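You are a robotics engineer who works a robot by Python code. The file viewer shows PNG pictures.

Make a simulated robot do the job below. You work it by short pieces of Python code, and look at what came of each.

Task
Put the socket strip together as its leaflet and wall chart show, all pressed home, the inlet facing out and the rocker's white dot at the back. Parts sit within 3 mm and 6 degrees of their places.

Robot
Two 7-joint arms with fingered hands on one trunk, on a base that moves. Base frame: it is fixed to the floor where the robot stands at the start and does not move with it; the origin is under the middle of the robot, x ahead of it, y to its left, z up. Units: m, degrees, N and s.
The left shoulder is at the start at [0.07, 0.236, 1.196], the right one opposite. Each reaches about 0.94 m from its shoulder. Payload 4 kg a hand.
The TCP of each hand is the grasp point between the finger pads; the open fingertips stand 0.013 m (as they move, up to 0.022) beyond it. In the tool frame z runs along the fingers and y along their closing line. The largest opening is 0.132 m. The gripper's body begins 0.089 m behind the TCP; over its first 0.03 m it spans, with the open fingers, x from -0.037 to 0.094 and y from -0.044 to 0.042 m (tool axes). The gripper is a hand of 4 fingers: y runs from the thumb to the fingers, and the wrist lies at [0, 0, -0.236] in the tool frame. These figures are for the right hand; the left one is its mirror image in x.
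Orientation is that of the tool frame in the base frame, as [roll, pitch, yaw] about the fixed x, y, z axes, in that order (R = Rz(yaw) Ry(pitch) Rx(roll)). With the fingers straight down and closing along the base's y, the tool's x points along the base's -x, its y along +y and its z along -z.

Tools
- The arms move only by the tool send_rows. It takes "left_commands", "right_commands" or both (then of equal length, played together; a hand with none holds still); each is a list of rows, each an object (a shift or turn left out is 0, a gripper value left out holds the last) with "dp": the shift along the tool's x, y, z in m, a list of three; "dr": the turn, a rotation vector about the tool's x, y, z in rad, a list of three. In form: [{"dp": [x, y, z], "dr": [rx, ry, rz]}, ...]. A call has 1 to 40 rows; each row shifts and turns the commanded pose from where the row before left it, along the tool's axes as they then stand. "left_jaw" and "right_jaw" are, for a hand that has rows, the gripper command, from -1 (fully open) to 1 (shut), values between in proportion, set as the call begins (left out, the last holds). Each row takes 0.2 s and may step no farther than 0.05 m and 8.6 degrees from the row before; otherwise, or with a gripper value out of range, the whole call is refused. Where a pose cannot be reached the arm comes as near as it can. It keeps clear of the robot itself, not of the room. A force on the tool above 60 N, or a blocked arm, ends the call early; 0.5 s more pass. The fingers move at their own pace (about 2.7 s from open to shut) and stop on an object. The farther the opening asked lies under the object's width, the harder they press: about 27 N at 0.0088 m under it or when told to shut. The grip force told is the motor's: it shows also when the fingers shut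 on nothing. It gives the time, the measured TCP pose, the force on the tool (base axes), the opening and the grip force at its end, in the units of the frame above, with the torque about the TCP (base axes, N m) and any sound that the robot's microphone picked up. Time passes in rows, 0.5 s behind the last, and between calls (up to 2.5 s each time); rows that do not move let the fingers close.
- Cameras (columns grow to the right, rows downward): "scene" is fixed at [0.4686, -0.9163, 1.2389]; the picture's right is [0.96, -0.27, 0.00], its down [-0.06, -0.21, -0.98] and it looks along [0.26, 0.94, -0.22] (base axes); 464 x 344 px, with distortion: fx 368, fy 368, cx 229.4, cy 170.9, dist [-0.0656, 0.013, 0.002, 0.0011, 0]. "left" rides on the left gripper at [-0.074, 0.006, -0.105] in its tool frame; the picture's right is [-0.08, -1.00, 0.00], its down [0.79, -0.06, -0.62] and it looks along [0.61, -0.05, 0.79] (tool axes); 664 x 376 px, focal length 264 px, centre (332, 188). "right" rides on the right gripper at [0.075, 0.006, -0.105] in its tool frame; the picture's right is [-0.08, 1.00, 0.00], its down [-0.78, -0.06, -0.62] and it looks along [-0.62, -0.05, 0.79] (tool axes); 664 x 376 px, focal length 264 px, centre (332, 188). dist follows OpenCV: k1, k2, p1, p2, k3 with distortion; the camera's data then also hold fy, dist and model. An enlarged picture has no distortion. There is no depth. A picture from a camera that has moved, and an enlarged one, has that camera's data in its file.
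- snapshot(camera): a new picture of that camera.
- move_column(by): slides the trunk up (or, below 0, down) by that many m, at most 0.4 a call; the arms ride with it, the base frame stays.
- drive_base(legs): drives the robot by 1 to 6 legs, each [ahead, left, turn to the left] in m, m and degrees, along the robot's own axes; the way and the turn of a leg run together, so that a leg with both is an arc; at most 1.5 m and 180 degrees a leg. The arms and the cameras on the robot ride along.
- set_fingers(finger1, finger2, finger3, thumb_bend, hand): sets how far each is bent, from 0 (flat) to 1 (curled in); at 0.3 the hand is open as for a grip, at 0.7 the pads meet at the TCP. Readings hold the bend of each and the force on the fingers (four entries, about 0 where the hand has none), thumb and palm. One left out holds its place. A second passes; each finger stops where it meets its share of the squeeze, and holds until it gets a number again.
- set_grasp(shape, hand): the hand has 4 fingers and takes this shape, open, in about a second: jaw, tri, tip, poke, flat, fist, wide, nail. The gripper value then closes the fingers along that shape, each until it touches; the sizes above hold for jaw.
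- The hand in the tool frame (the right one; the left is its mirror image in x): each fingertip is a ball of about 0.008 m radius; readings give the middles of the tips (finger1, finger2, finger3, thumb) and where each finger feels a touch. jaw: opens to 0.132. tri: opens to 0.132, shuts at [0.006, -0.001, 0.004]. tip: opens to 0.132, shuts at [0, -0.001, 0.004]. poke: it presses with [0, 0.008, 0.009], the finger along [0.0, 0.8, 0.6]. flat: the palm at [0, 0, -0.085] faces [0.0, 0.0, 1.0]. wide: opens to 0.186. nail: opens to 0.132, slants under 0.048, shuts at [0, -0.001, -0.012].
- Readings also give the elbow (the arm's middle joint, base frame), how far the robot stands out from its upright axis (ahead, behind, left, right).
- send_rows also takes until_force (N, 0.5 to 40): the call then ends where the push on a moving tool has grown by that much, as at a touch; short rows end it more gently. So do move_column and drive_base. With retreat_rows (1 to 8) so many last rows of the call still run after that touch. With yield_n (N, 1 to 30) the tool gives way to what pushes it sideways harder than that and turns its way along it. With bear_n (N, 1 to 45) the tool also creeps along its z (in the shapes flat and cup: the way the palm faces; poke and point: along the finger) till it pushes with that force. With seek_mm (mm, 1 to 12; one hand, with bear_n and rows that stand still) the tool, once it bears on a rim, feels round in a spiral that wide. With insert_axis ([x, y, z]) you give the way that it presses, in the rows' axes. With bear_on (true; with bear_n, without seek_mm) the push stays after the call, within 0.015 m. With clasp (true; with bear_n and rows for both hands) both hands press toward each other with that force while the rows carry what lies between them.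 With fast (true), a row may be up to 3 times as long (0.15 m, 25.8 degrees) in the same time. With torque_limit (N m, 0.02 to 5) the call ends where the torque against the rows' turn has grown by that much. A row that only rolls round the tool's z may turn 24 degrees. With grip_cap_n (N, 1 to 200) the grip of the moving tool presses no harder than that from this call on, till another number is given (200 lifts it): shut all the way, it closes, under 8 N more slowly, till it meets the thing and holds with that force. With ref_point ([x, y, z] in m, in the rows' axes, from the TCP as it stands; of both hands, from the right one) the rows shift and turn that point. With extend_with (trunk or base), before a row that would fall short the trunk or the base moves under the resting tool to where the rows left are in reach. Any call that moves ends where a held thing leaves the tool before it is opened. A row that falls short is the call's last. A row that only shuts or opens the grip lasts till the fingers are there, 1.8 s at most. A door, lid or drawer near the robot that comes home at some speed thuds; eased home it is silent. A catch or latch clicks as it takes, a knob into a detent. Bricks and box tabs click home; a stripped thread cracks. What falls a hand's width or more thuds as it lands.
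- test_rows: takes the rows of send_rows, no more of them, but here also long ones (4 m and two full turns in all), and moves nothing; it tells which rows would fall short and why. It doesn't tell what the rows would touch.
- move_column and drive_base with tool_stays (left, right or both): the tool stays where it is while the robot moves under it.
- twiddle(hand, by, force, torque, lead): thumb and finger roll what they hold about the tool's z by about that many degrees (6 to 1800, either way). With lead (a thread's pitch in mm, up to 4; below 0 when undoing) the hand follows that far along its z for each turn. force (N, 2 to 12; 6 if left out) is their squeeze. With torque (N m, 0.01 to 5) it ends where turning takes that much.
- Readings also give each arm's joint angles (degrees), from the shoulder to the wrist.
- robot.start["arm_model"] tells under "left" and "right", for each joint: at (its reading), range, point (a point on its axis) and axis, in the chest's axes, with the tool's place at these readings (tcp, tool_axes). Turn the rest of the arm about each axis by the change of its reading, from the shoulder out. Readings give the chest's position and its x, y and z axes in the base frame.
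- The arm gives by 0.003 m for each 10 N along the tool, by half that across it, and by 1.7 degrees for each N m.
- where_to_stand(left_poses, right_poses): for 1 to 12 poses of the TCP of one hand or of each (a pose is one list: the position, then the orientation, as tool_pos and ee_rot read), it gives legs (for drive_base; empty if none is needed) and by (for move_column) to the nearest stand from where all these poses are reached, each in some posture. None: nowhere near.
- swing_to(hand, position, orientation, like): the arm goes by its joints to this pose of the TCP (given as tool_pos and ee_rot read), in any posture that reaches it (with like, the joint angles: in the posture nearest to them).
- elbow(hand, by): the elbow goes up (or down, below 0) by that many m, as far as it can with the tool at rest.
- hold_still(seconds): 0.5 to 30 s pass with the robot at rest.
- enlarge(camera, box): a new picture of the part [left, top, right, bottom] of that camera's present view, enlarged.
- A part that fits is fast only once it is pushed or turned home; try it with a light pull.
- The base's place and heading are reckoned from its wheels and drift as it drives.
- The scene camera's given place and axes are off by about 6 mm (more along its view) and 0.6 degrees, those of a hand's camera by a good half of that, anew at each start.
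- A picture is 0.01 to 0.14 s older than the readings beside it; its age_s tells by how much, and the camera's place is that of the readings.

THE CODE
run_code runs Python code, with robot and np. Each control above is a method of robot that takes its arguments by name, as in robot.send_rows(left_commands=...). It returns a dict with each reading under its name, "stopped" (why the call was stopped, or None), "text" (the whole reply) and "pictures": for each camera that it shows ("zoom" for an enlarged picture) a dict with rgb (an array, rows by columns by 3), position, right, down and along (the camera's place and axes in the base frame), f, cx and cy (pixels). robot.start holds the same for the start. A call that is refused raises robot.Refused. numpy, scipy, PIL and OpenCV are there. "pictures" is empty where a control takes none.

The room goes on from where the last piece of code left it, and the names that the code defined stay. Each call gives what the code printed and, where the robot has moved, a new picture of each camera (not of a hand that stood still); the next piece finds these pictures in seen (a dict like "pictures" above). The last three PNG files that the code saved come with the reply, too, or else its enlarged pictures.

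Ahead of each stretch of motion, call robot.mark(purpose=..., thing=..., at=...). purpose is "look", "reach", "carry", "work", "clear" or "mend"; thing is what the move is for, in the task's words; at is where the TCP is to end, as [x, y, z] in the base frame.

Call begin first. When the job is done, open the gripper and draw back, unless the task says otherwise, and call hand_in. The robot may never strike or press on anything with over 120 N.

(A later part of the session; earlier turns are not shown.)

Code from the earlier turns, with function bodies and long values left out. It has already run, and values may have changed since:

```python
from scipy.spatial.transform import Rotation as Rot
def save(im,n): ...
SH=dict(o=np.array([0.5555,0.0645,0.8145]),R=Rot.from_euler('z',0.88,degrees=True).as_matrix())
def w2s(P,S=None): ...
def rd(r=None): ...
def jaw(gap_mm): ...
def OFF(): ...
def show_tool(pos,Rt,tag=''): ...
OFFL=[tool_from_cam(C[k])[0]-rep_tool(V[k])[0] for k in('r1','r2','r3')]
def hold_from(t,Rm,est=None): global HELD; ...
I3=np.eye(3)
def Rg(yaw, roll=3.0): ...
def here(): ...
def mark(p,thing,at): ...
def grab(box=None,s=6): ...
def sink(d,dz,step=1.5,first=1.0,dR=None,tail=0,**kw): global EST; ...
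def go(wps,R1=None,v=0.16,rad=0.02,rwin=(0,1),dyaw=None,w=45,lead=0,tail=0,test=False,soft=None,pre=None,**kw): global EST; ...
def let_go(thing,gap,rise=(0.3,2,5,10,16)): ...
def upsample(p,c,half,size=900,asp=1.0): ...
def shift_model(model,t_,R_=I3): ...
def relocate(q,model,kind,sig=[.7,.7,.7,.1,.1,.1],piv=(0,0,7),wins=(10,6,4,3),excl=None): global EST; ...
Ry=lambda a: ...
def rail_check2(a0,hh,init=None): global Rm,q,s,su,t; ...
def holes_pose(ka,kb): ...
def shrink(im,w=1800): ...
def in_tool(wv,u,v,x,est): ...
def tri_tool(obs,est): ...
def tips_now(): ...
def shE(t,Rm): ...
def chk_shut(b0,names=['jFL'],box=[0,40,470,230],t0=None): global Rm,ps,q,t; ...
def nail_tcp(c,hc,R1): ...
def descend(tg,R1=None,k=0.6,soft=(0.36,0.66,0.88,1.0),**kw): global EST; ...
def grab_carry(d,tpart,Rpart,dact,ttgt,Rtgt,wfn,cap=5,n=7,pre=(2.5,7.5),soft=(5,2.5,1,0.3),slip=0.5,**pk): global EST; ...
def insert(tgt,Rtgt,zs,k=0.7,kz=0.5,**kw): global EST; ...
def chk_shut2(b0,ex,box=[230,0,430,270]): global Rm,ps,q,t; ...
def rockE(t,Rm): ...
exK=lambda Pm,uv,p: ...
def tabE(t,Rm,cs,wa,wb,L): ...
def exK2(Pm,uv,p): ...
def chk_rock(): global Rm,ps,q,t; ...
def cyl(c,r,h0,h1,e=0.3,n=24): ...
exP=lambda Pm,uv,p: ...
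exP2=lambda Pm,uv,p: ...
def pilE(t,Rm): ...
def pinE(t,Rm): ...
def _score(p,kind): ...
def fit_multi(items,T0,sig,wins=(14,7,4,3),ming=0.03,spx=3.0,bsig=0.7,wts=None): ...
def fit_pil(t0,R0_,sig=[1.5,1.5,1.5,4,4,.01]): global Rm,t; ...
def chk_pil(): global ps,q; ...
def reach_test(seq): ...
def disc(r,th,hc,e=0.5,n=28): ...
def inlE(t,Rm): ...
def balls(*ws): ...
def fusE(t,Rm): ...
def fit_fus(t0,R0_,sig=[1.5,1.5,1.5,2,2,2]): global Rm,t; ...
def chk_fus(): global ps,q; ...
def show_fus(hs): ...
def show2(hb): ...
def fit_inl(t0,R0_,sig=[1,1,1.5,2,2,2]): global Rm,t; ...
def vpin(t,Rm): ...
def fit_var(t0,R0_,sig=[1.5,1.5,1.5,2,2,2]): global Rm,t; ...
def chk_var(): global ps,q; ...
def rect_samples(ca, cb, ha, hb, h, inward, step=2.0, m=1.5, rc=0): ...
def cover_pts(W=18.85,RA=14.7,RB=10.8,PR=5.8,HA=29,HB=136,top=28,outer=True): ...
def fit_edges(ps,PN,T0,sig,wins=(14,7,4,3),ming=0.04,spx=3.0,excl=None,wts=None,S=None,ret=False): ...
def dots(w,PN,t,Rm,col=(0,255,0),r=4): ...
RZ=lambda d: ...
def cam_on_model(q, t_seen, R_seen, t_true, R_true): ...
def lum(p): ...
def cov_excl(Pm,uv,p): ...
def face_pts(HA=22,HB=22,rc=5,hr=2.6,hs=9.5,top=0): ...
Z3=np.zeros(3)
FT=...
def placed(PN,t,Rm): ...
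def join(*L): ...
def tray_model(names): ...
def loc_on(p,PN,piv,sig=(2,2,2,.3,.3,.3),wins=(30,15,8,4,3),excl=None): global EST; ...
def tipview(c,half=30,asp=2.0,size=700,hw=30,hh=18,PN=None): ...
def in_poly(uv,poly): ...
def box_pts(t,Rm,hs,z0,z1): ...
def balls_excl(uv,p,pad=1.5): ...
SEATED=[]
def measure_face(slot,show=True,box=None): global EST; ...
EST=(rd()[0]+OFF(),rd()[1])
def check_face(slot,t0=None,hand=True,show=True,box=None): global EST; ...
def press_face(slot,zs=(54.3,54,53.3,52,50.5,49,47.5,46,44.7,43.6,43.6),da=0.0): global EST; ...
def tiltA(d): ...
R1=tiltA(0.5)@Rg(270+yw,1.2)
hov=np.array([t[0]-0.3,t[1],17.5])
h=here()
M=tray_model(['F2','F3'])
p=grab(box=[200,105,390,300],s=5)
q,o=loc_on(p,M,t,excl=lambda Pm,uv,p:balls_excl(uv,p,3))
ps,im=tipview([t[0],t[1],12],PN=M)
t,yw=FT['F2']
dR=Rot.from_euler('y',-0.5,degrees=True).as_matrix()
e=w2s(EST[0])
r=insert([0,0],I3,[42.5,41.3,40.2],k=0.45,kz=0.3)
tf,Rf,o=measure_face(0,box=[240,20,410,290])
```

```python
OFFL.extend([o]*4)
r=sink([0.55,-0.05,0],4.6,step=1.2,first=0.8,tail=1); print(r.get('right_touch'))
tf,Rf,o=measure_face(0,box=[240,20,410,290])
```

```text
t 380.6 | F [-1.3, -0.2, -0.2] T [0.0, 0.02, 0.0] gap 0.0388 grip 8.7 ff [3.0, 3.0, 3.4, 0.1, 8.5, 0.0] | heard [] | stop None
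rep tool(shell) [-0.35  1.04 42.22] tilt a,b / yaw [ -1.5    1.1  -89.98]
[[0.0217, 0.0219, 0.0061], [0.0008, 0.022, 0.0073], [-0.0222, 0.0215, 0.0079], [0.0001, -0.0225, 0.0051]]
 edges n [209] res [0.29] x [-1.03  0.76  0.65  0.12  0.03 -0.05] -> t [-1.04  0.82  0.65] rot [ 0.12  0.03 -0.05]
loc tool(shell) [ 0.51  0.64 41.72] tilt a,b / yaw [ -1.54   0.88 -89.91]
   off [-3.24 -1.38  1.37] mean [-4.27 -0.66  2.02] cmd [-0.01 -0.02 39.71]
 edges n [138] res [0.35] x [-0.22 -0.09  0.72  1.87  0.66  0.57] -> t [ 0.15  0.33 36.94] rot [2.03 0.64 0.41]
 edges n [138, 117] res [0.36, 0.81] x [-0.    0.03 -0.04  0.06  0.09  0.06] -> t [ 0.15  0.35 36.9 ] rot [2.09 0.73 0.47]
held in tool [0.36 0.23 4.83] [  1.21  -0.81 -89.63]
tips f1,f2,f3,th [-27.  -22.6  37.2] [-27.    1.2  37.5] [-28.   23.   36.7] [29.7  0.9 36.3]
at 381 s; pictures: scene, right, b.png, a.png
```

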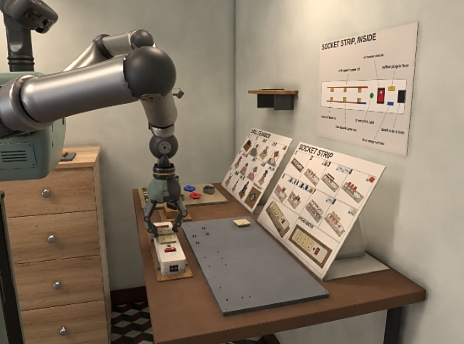

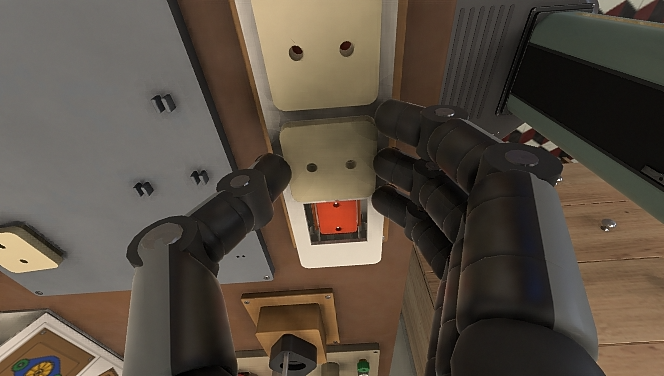

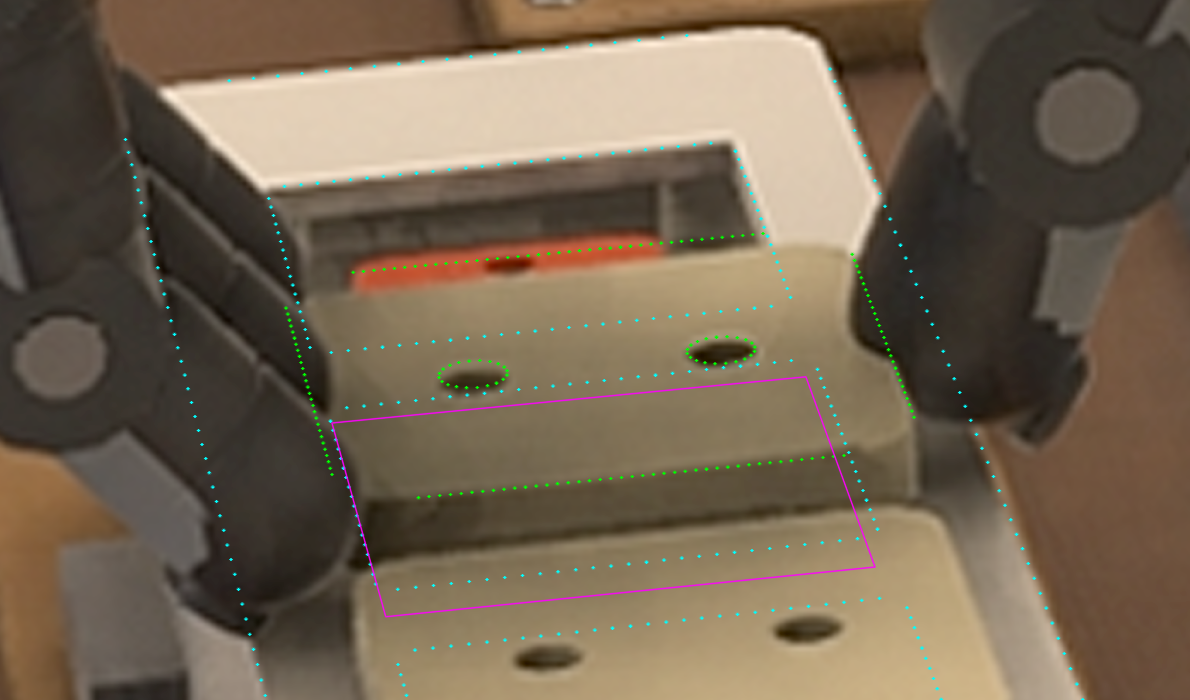

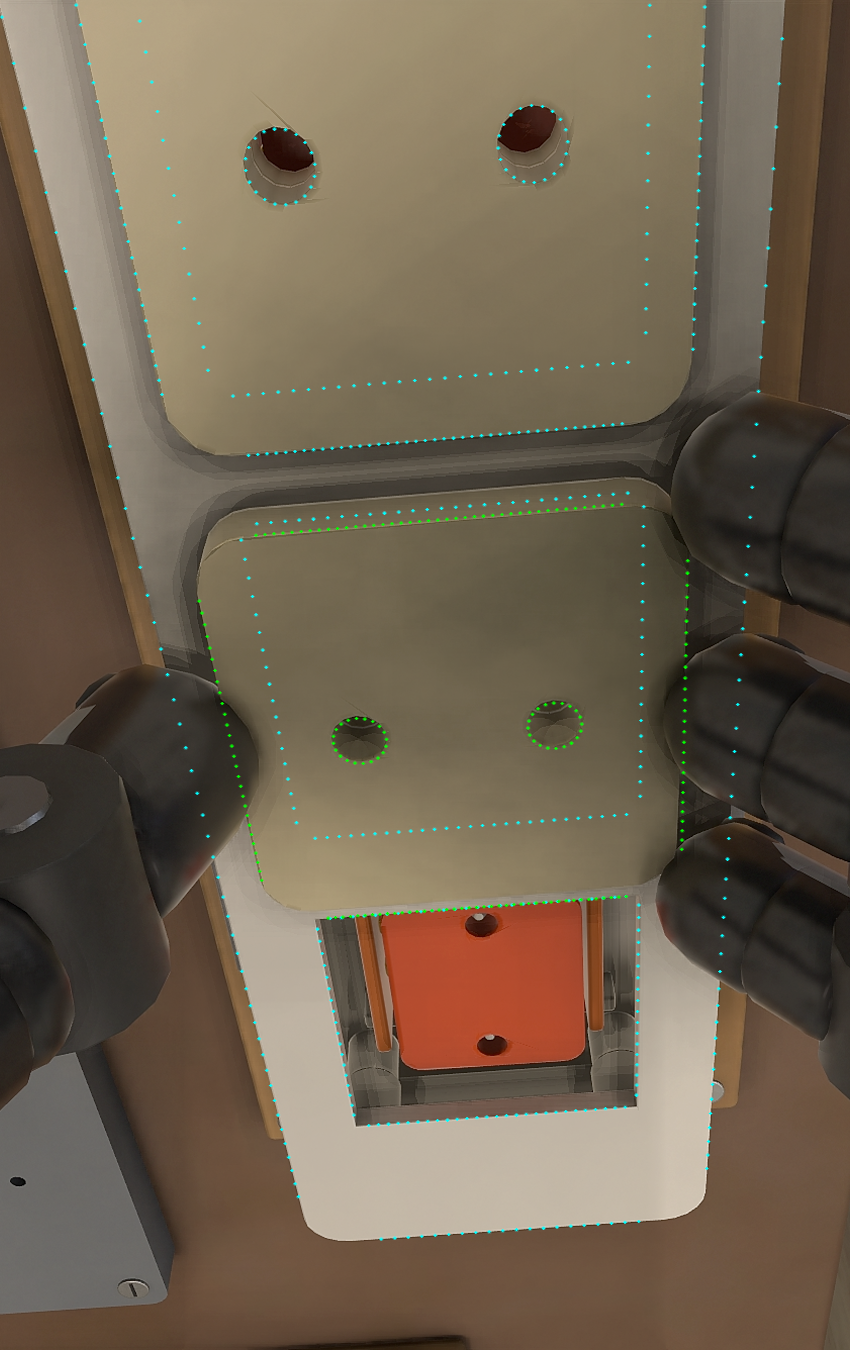

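```python
OFFL.extend([o]*3)
r=let_go('face',50,rise=(0.3,2,6,11,13.8)); EST=(rd()[0]+OFF(),rd()[1]); show_tool(*EST,'rep')
tf,Rf,_=check_face(0,hand=False)
if tf[2]<36.2 and abs(tf[0])<0.8 and w2s(EST[0])[2]>52.3:
    r=press_face(0,zs=(53.5,53.4,53,52,50.5,49,47.5,46,44.5,43.2,43.2))
    tf,Rf,_=check_face(0,[0,0,34.3],hand=False)
```

```text
t 382.7 | F [0.4, 0.9, -0.8] T [-0.02, 0.0, 0.0] gap 0.0484 grip 0.0 ff [0.1, 0.1, 0.0, 0.0, 0.1, 0.0] | heard [] | stop None
rep tool(shell) [ 1.34  0.41 54.93] tilt a,b / yaw [ -1.4    1.   -89.88]
 edges n [137] res [0.23] x [-0.19  0.    0.13  0.59 -0.03 -0.03] -> t [-0.19  0.   35.13] rot [ 0.59 -0.03 -0.03]
tips f1,f2,f3,th [-31.4 -22.3  50.2] [-32.1   0.2  51. ] [-31.6  23.5  49. ] [35.4  0.5 49.8]
t 386.2 | F [1.2, -1.2, 7.1] T [-0.07, -0.12, -0.02] gap 0.0119 grip 0.1 ff [0.0, 0.0, 0.0, 0.1, 6.9, 0.0] | heard ['snap'] | stop None
rep tool(shell) [ 2.01 -1.3  48.53] tilt a,b / yaw [ -1.1    1.   -89.98]
[None, None, None, [0.005, -0.0157, 0.0139]]
 edges n [70] res [0.26] x [-0.2   0.   -0.35  0.49 -0.33 -0.03] -> t [-0.2   0.   33.95] rot [ 0.49 -0.33 -0.03]
tips f1,f2,f3,th [-11.4 -24.   42.7] [-11.   -1.3  43.8] [-10.9  21.3  44.9] [15.9 -1.5 45.9]
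at 386 s; pictures: scene, right, b.png
```

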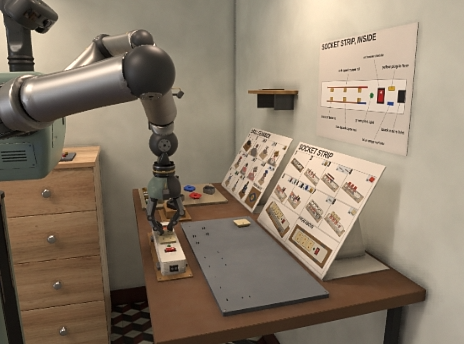

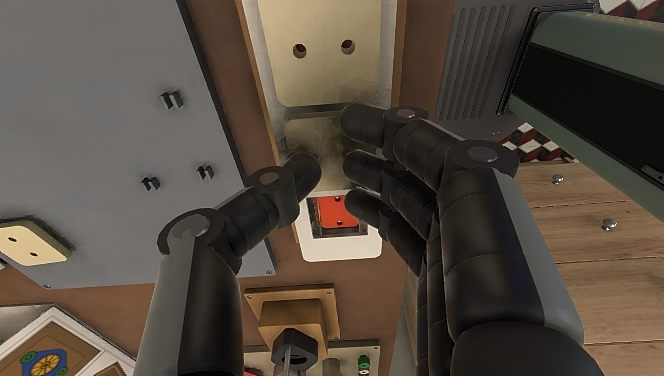

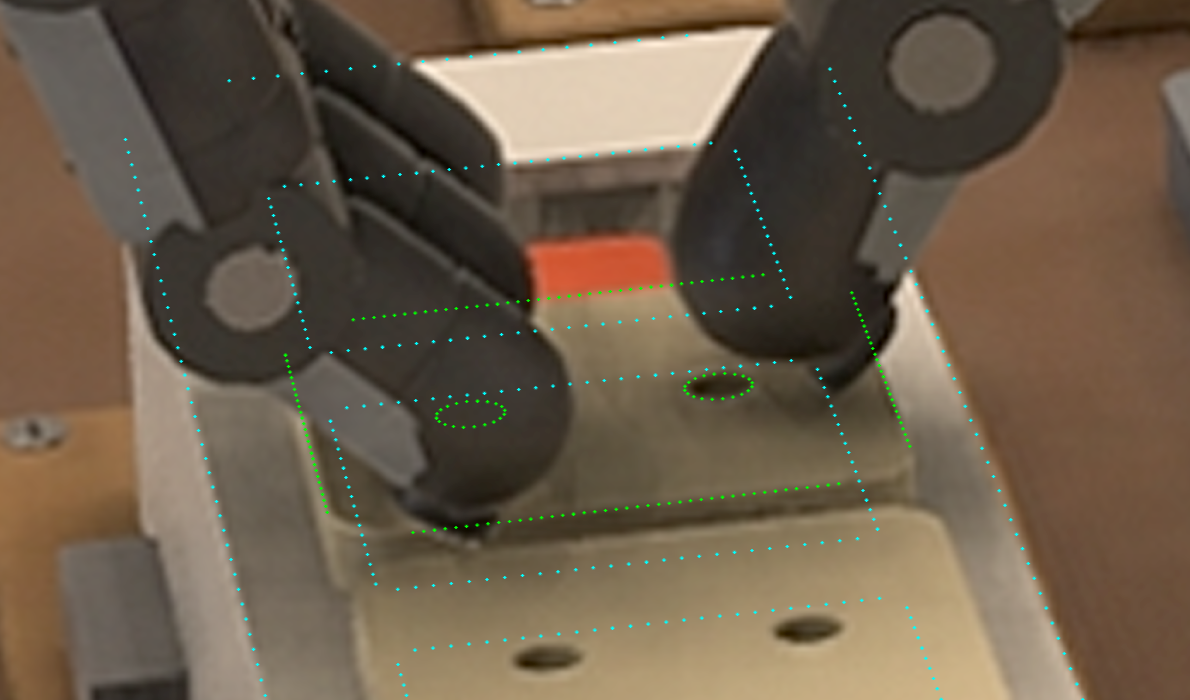

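```python
SEATED.append(0)
t,yw=FT['F3']; R1=Rg(90+yw,1.0); hov=np.array([t[0]-0.3,t[1],18.0]); h=here()
print(reach_test([(0,270),(hov+[0,0,35],90+yw,1.0),(hov-[0,0,5],90+yw,1.0),([0,50,60],270,1.0),([0,50,40],270,1.0)]))
mark('reach','face',hov)
r=go([[h[0]+4,h[1]+1,68],[t[0]-0.3,t[1],58],hov],R1,v=0.17,rad=0.025,rwin=(0.05,0.85),dyaw=-84.5,pre=(6,11),soft=(5,2.5,1),right_jaw=jaw(56))
M=tray_model(['F3'])
p=grab(box=[240,100,420,230],s=5); q,o=loc_on(p,M,t,sig=(2,2,2,.15,.15,.3),excl=lambda Pm,uv,p:balls_excl(uv,p,3))
ps,im=tipview([t[0],t[1],12],PN=M); save(im,'b.png'); save(dots(q,M,Z3,I3),'a.png')
```

```text
every row is in reach
right fingertips at the last pose, as now bent (base frame): [[0.546, 0.091, 0.85], [0.546, 0.114, 0.85], [0.546, 0.137, 0.85], [0.573, 0.115, 0.852]]
t 391.8 | F [0.2, -0.1, 0.0] T [0.03, 0.04, 0.02] gap 0.0557 grip 0.1 ff [0.1, 0.1, 0.1, 0.0, 0.1, 0.1] | heard [] | stop None
rep tool(shell) [256.67  78.6   19.43] tilt a,b / yaw [  -1.     -0.7  -174.48]
 edges n [111] res [0.13] x [-3.32 -1.95  6.82  0.01 -0.05 -0.03] -> t [-3.35 -1.8   6.58] rot [ 0.01 -0.05 -0.03]
loc tool(shell) [259.66  81.17  12.14] tilt a,b / yaw [  -1.28   -0.82 -174.41]
   off [-0.48  1.13 -5.  ] mean [-3.77 -0.87  1.83] cmd [253.6  77.8  18. ]
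tips f1,f2,f3,th [233.5 114.9   9. ] [256.4 116.8   8.1] [279.3 117.8   7.1] [263.1  44.3   7.5]
at 392 s; pictures: scene, right, b.png, a.png
```

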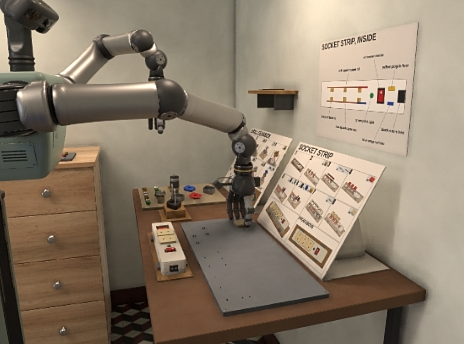

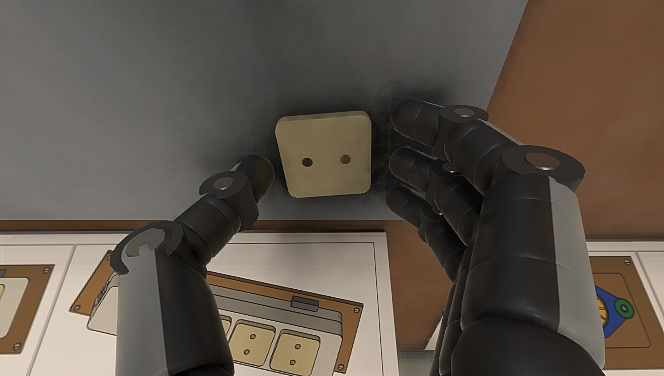

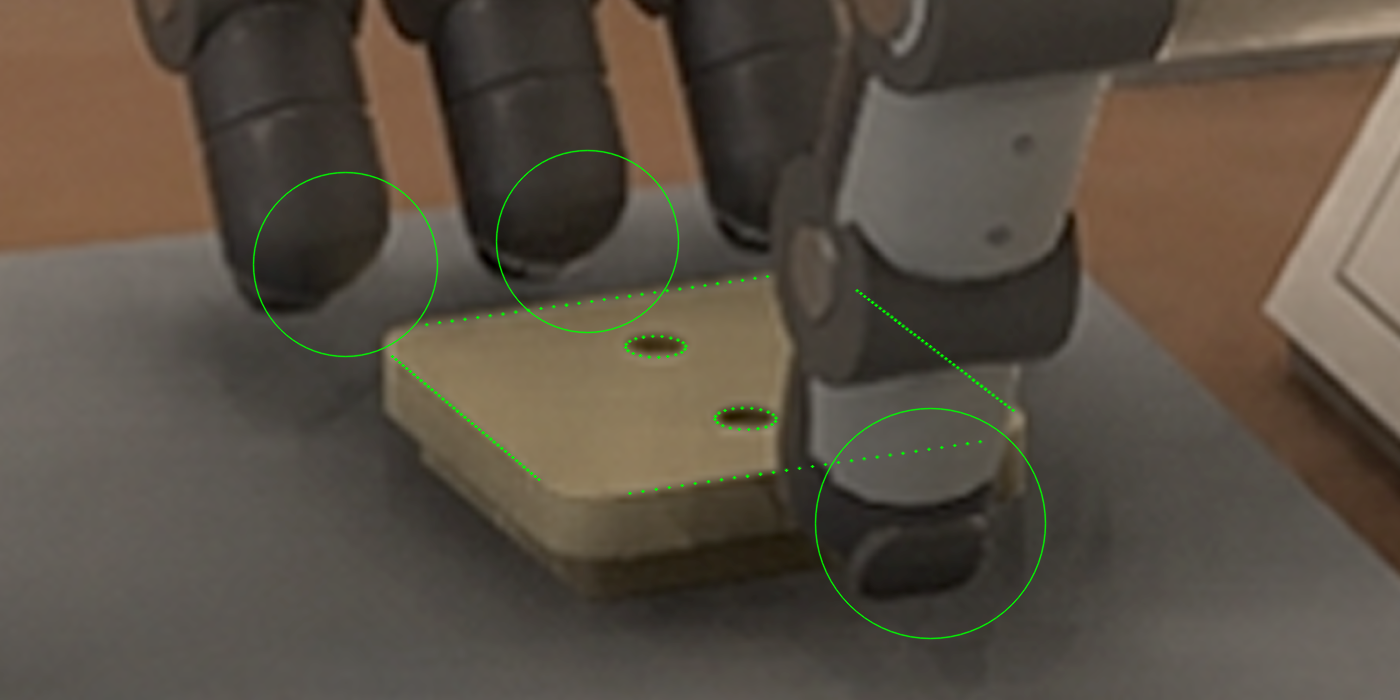

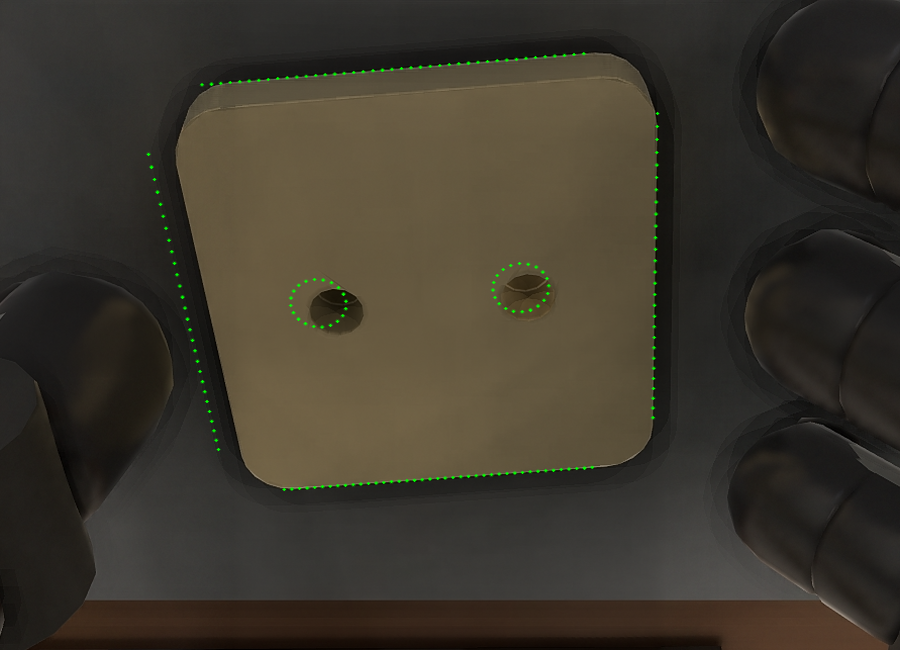

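```python
EST=(rd()[0]+OFF(),rd()[1])
q,o=loc_on(p,M,t,sig=(2,2,2,.15,.15,.3),wins=(20,10,5,3),excl=lambda Pm,uv,p:balls_excl(uv,p,3)|(Pm[:,0]<t[0]-19))
ps,im=tipview([t[0],t[1],12],PN=M); save(im,'b.png'); save(dots(q,M,Z3,I3),'a.png')
```

```text
edges n [131] res [0.1] x [ 1.05 -0.72  1.29  0.01 -0.03 -0.04] -> t [ 1.   -0.56  1.17] rot [ 0.01 -0.03 -0.04]
loc tool(shell) [255.3   79.94  17.68] tilt a,b / yaw [  -1.28   -0.8  -174.4 ]
   off [-4.82 -0.17  0.53] mean [-3.77 -0.87  1.83] cmd [253.6  77.8  18. ]
tips f1,f2,f3,th [229.1 113.6  14.5] [252.  115.6  13.7] [275.  116.5  12.6] [258.7  43.1  13.1]
at 392 s; pictures: b.png, a.png
```

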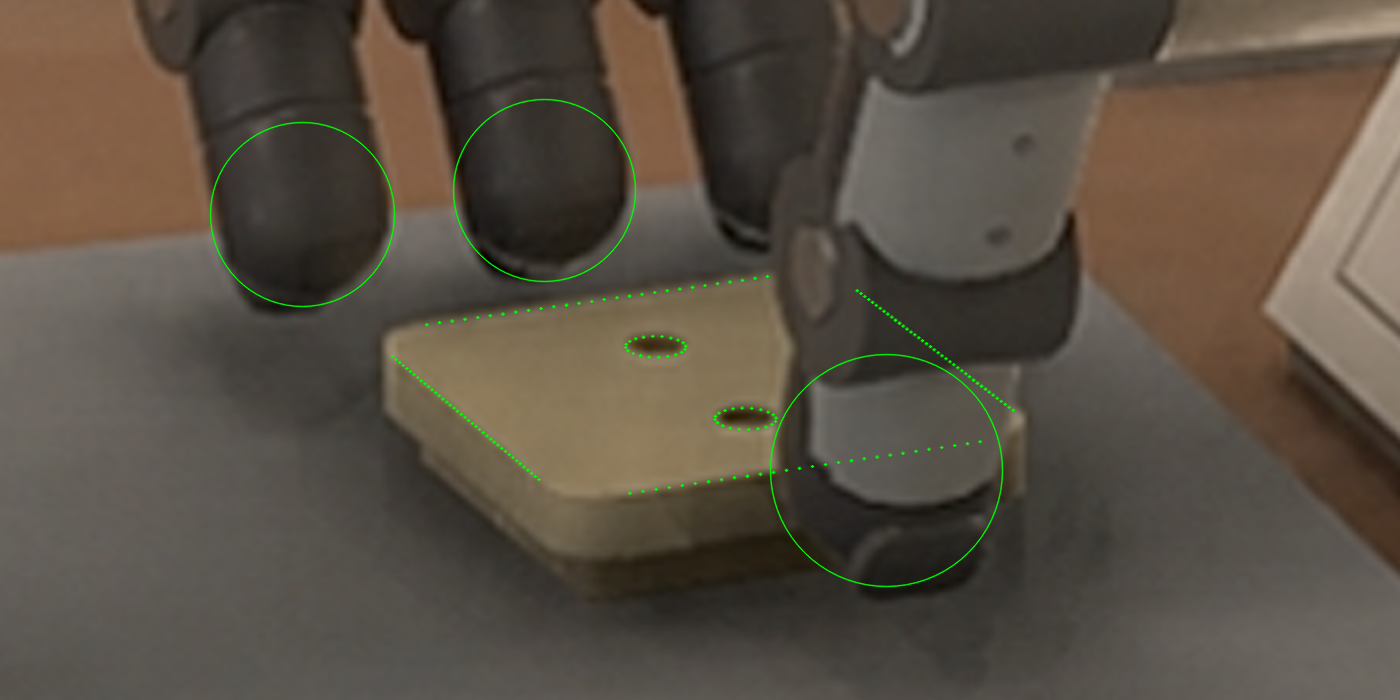

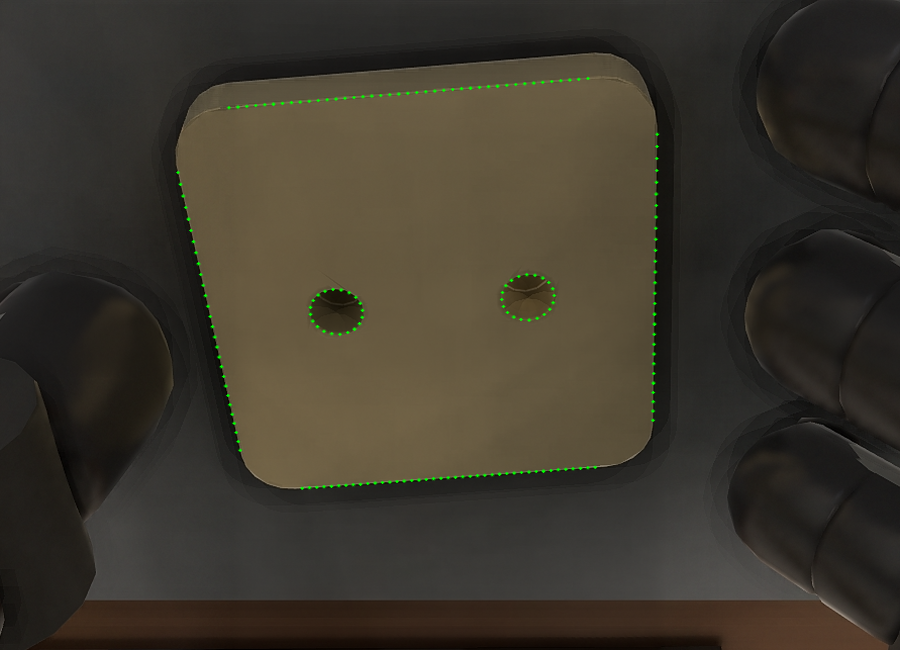

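```python
OFFL.extend([o]*6); t,yw=FT['F3']
mark('reach','face',[t[0],t[1],13.5])
dR=Rot.from_euler('y',-1.3,degrees=True).as_matrix()
r=sink([-0.9,-1.3,0],4.3,step=1.4,first=1.4,dR=dR,right_jaw=jaw(53)); tips_now()
p=grab(box=[240,100,420,230],s=5); q,o=loc_on(p,M,t,sig=(2,2,2,.15,.15,.3),wins=(20,10,5,3),excl=lambda Pm,uv,p:balls_excl(uv,p,3)|(Pm[:,0]<t[0]-19)); e=w2s(EST[0])
if 12.4<e[2]<14.5 and np.abs(e[:2]-t[:2]).max()<1.5 and r['right_contact_force'][2]<4:
    mark('carry','face',[0,50,46.5]); OFFL.extend([o]*2)
    r=grab_carry([0,0,0],t,RZ(yw-180),[0,0,0],[-0.7,50,41.5],I3,lambda h,g:[h+[-4,0,46],[g[0]+8,g[1]+1,62]],cap=9,n=4,pre=(2,6.5),soft=(4,2,0.7),slip=0.5,v=0.16,rad=0.022,rwin=(0.08,0.85),dyaw=84.5,w=45)
    tf,Rf,o=measure_face(50,box=[230,0,410,260])
```

```text
t 393.5 | F [0.6, -0.2, -0.1] T [0.01, -0.01, -0.01] gap 0.0535 grip 0.0 ff [0.0, 0.0, 0.0, 0.1, 0.0, 0.1] | heard [] | stop None
rep tool(shell) [253.39  77.05  11.33] tilt a,b / yaw [  -1.3     0.8  -174.68]
tips f1,f2,f3,th [228.1 109.2   7. ] [250.5 112.3   7.9] [273.4 113.6   6.9] [257.2  41.6   7. ]
 edges n [134] res [0.14] x [-0.3   0.38 -1.67  0.   -0.02 -0.04] -> t [-0.36  0.58 -1.77] rot [ 0.   -0.02 -0.04]
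loc tool(shell) [253.26  77.54  12.91] tilt a,b / yaw [  -1.37    0.68 -174.45]
   off [-4.51 -0.54  2.2 ] mean [-4.82 -0.17  0.53] cmd [252.7  76.5  13.7]
held in tool [-0.61  0.09  4.32] [ -0.68  -1.37 -90.05]
29 rows; goal [-0.51 49.34 45.81]
t 401.3 | F [0.2, 0.3, 0.1] T [0.01, 0.05, 0.02] gap 0.0405 grip 8.9 ff [3.0, 3.0, 2.5, 0.0, 8.3, 0.0] | heard [] | stop None
rep tool(shell) [-1.06 49.63 46.99] tilt a,b / yaw [ -2.1    0.8  -89.68]
  touch [[0.0206, 0.0221, 0.0049], [-0.0001, 0.0221, 0.0054], [-0.023, 0.0221, 0.0063], [0.0001, -0.0224, 0.0042]] [0.58, 0.58, 0.58, 0.58] [[0.0235, 0.0273, 0.0056], [-0.0007, 0.0283, 0.005], [-0.0228, 0.0282, 0.0052], [0.0005, -0.0285, 0.0021]]
 edges n [183] res [0.33] x [-0.55  0.78 -0.81  0.01  0.01 -0.07] -> t [-0.61  0.78 -0.81] rot [ 0.01  0.01 -0.07]
loc tool(shell) [-0.55 48.9  47.62] tilt a,b / yaw [ -2.13   0.75 -89.58]
   off [-4.16 -1.06  1.89] mean [-4.72 -0.29  1.09] cmd [-0.51 49.34 45.81]
 edges n [102] res [0.21] x [ 0.01  0.26  0.39  1.22  0.8  -0.42] -> t [-0.8  49.83 43.7 ] rot [ 1.29  1.55 -0.02]
 edges n [101, 122] res [0.38, 0.31] x [ 0.01  0.17 -0.31  0.09 -0.58 -0.22] -> t [-0.78 50.   43.4 ] rot [ 1.38  0.98 -0.23]
held in tool [-1.05  0.07  4.24] [  0.65  -1.16 -90.67]
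tips f1,f2,f3,th [-27.9  25.3  42.7] [-29.   49.4  43.7] [-29.1  71.5  43.8] [27.9 48.7 44.5]
at 401 s; pictures: scene, right, b.png, a.png
```

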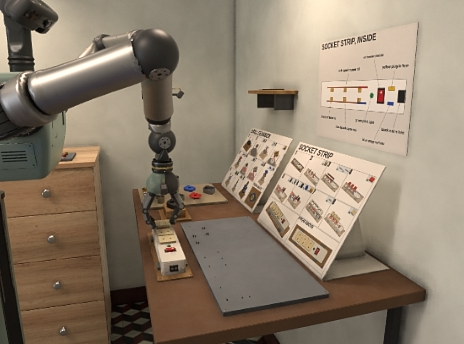

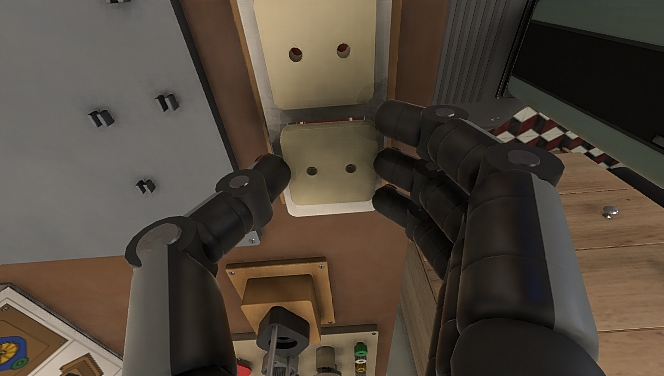

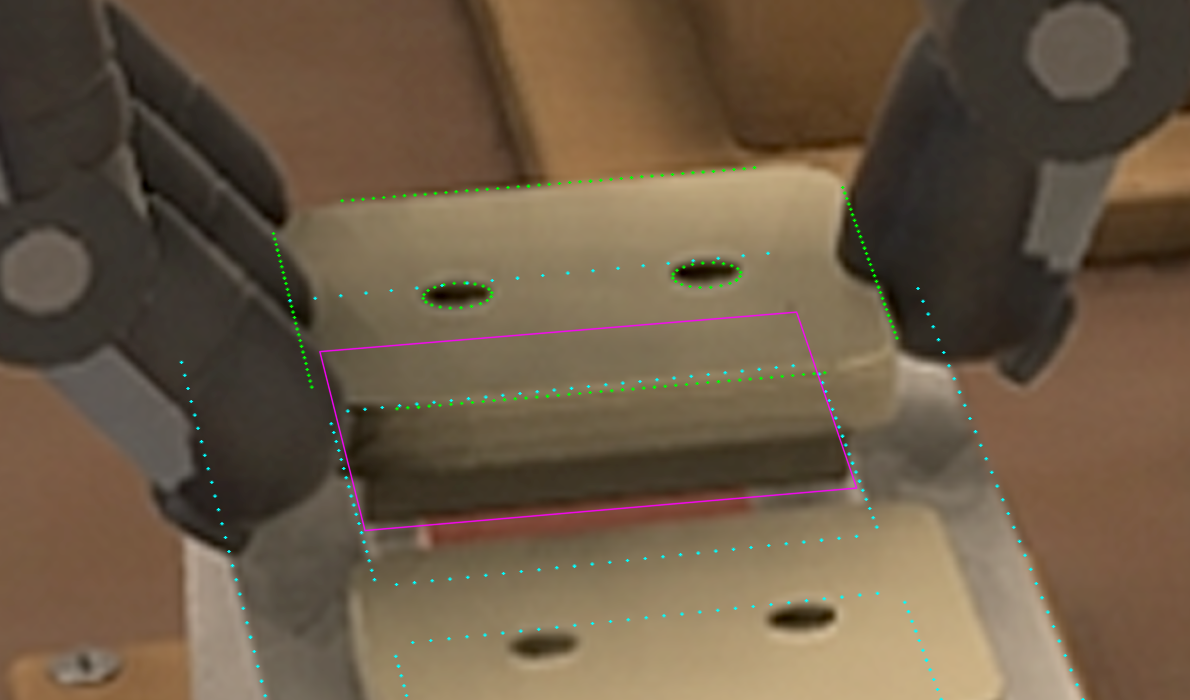

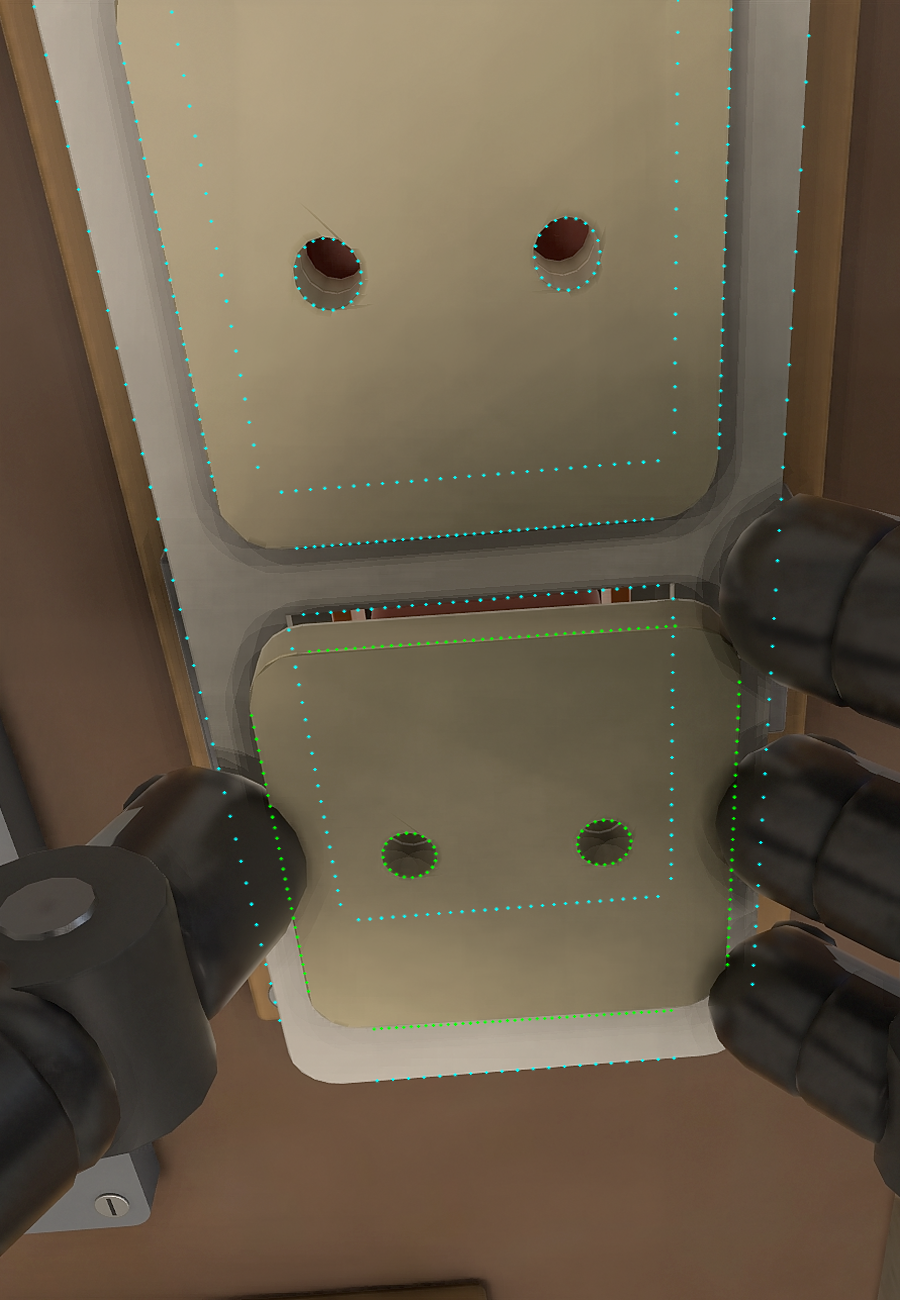

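```python
OFFL.extend([o]*6)
hold_from(tf+[0,-0.1,0.1],Rot.from_euler('xyz',[0.7,0.9,-0.15],degrees=True).as_matrix())
mark('carry','face',[0,49,43])
r=insert([0,50],I3,[42.4,41.2,40.1],k=0.45,kz=0.3)
tf,Rf,o=measure_face(50,box=[230,0,410,260])
```

```text
held in tool [-0.95  0.07  4.14] [ -0.03  -1.24 -90.59]
  shift [ 0.7  -0.05  0.56] from part h 43.5
t 402.2 | F [-0.1, 0.3, 0.7] T [0.02, 0.0, 0.0] gap 0.0398 grip 9.4 ff [2.8, 3.5, 1.9, 0.0, 8.5, 0.0] | heard [] | stop None
rep tool(shell) [ 0.37 47.74 45.79] tilt a,b / yaw [ -1.1    0.5  -89.78]
  part [ 0.22 48.72 41.67] [[0.0215, 0.022, 0.0053], [-0.0003, 0.0224, 0.006], [-0.0227, 0.0209, 0.0061], [0.0009, -0.0211, 0.0039]]
 edges n [180] res [0.33] x [-0.43 -1.33  0.77  0.02  0.02 -0.12] -> t [-0.55 -1.31  0.75] rot [ 0.02  0.02 -0.12]
loc tool(shell) [ 0.25 49.14 44.73] tilt a,b / yaw [ -1.18   0.44 -89.56]
   off [-3.75  0.28  1.13] mean [-4.16 -1.06  1.89] cmd [ 0.19 49.29 42.97]
 edges n [103] res [0.28] x [ 0.17 -0.01 -0.02 -0.21  0.52  0.17] -> t [ 0.26 50.11 40.59] rot [0.2  0.47 0.03]
 edges n [101, 122] res [0.31, 0.36] x [ 0.03  0.12 -0.25 -0.04 -0.62 -0.29] -> t [ 0.29 50.23 40.34] rot [ 0.15 -0.15 -0.26]
held in tool [-1.05 -0.14  4.4 ] [ -0.27  -1.34 -90.7 ]
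tips f1,f2,f3,th [-27.   25.5  39.5] [-28.2  49.7  40.3] [-28.4  72.   39.6] [28.7 48.9 42. ]
at 402 s; pictures: scene, b.png, a.png
```

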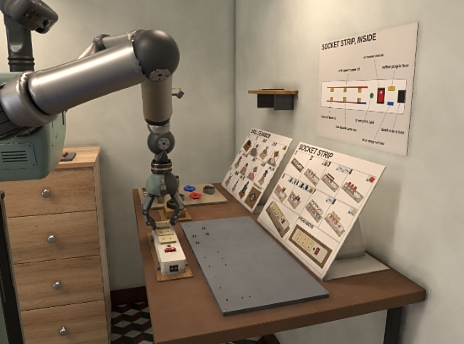

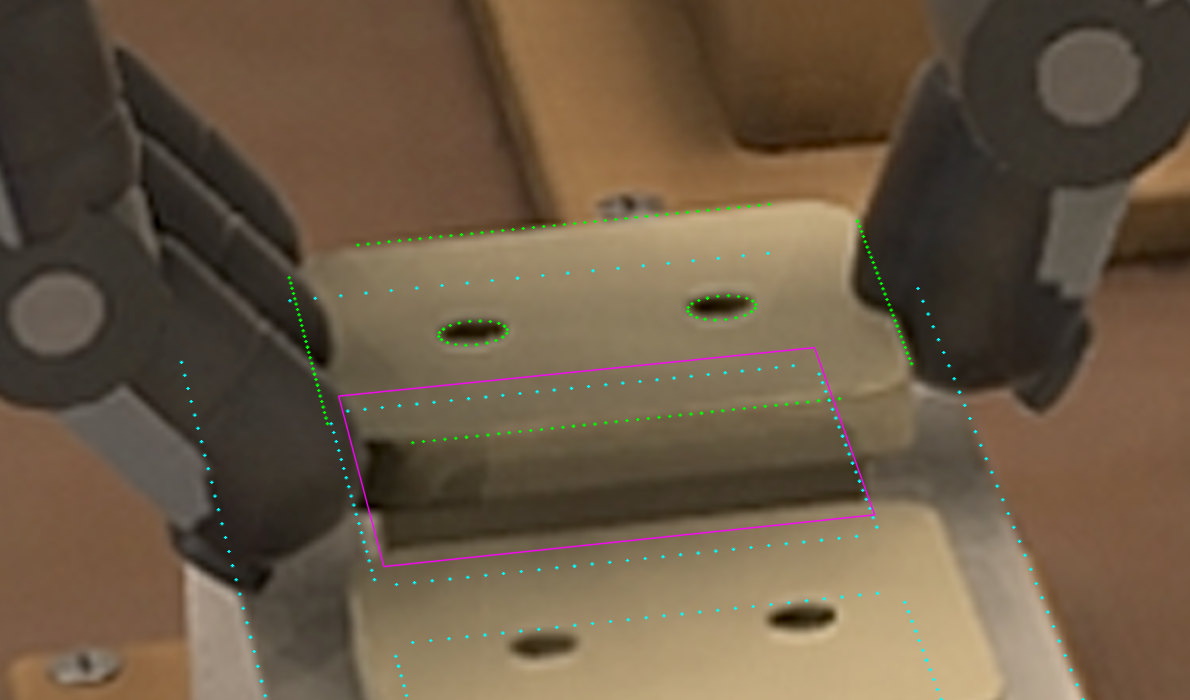

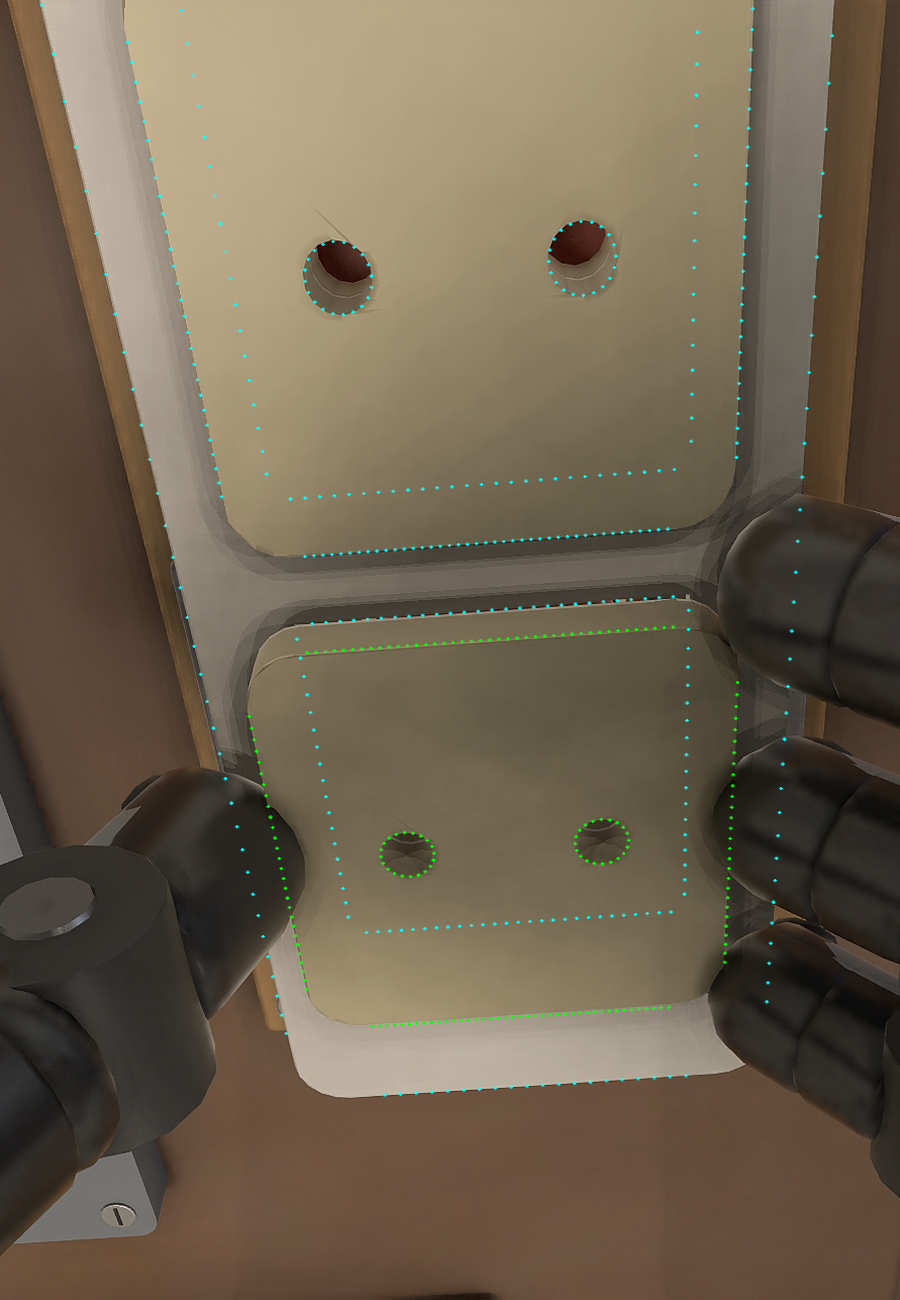

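```python
OFFL.extend([o]*3)
r=sink([-0.2,-0.2,0],3.8,step=1.1,first=0.8,tail=1); print(r.get('right_touch'))
tf,Rf,o=measure_face(50,box=[230,0,410,260])
```

```text
t 403.3 | F [-0.9, -0.7, 0.5] T [0.02, 0.0, -0.02] gap 0.0397 grip 8.6 ff [3.0, 3.6, 2.3, 0.0, 8.1, 0.0] | heard [] | stop None
rep tool(shell) [-0.51 48.92 41.51] tilt a,b / yaw [ -1.1    0.5  -89.78]
[[0.021, 0.0217, 0.0041], [-0.0001, 0.0214, 0.0066], [-0.0227, 0.0219, 0.006], [-0.0002, -0.0219, 0.0038]]
 edges n [142] res [0.34] x [-0.5   0.08 -0.07  0.1  -0.06 -0.17] -> t [-0.62  0.13 -0.16] rot [ 0.1  -0.06 -0.17]
loc tool(shell) [ 0.41 49.28 41.73] tilt a,b / yaw [ -1.25   0.44 -89.64]
   off [-3.44 -0.44  1.58] mean [-3.96 -0.39  1.51] cmd [-0.01 49.09 39.17]
 edges n [96] res [0.16] x [-0.08 -0.2   0.46  0.46  0.39  0.35] -> t [ 0.37 50.16 37.8 ] rot [0.61 0.31 0.01]
 edges n [97, 122] res [0.27, 0.2] x [ 0.   -0.05 -0.1  -0.57 -0.55 -0.22] -> t [ 0.37 50.12 37.69] rot [ 0.04 -0.23 -0.21]
held in tool [-0.81 -0.05  4.04] [ -0.39  -1.49 -90.57]
tips f1,f2,f3,th [-26.9  25.6  36.6] [-28.   49.8  37.4] [-28.3  72.1  36.6] [28.9 49.  39. ]
at 403 s; pictures: scene, right, b.png, a.png
```

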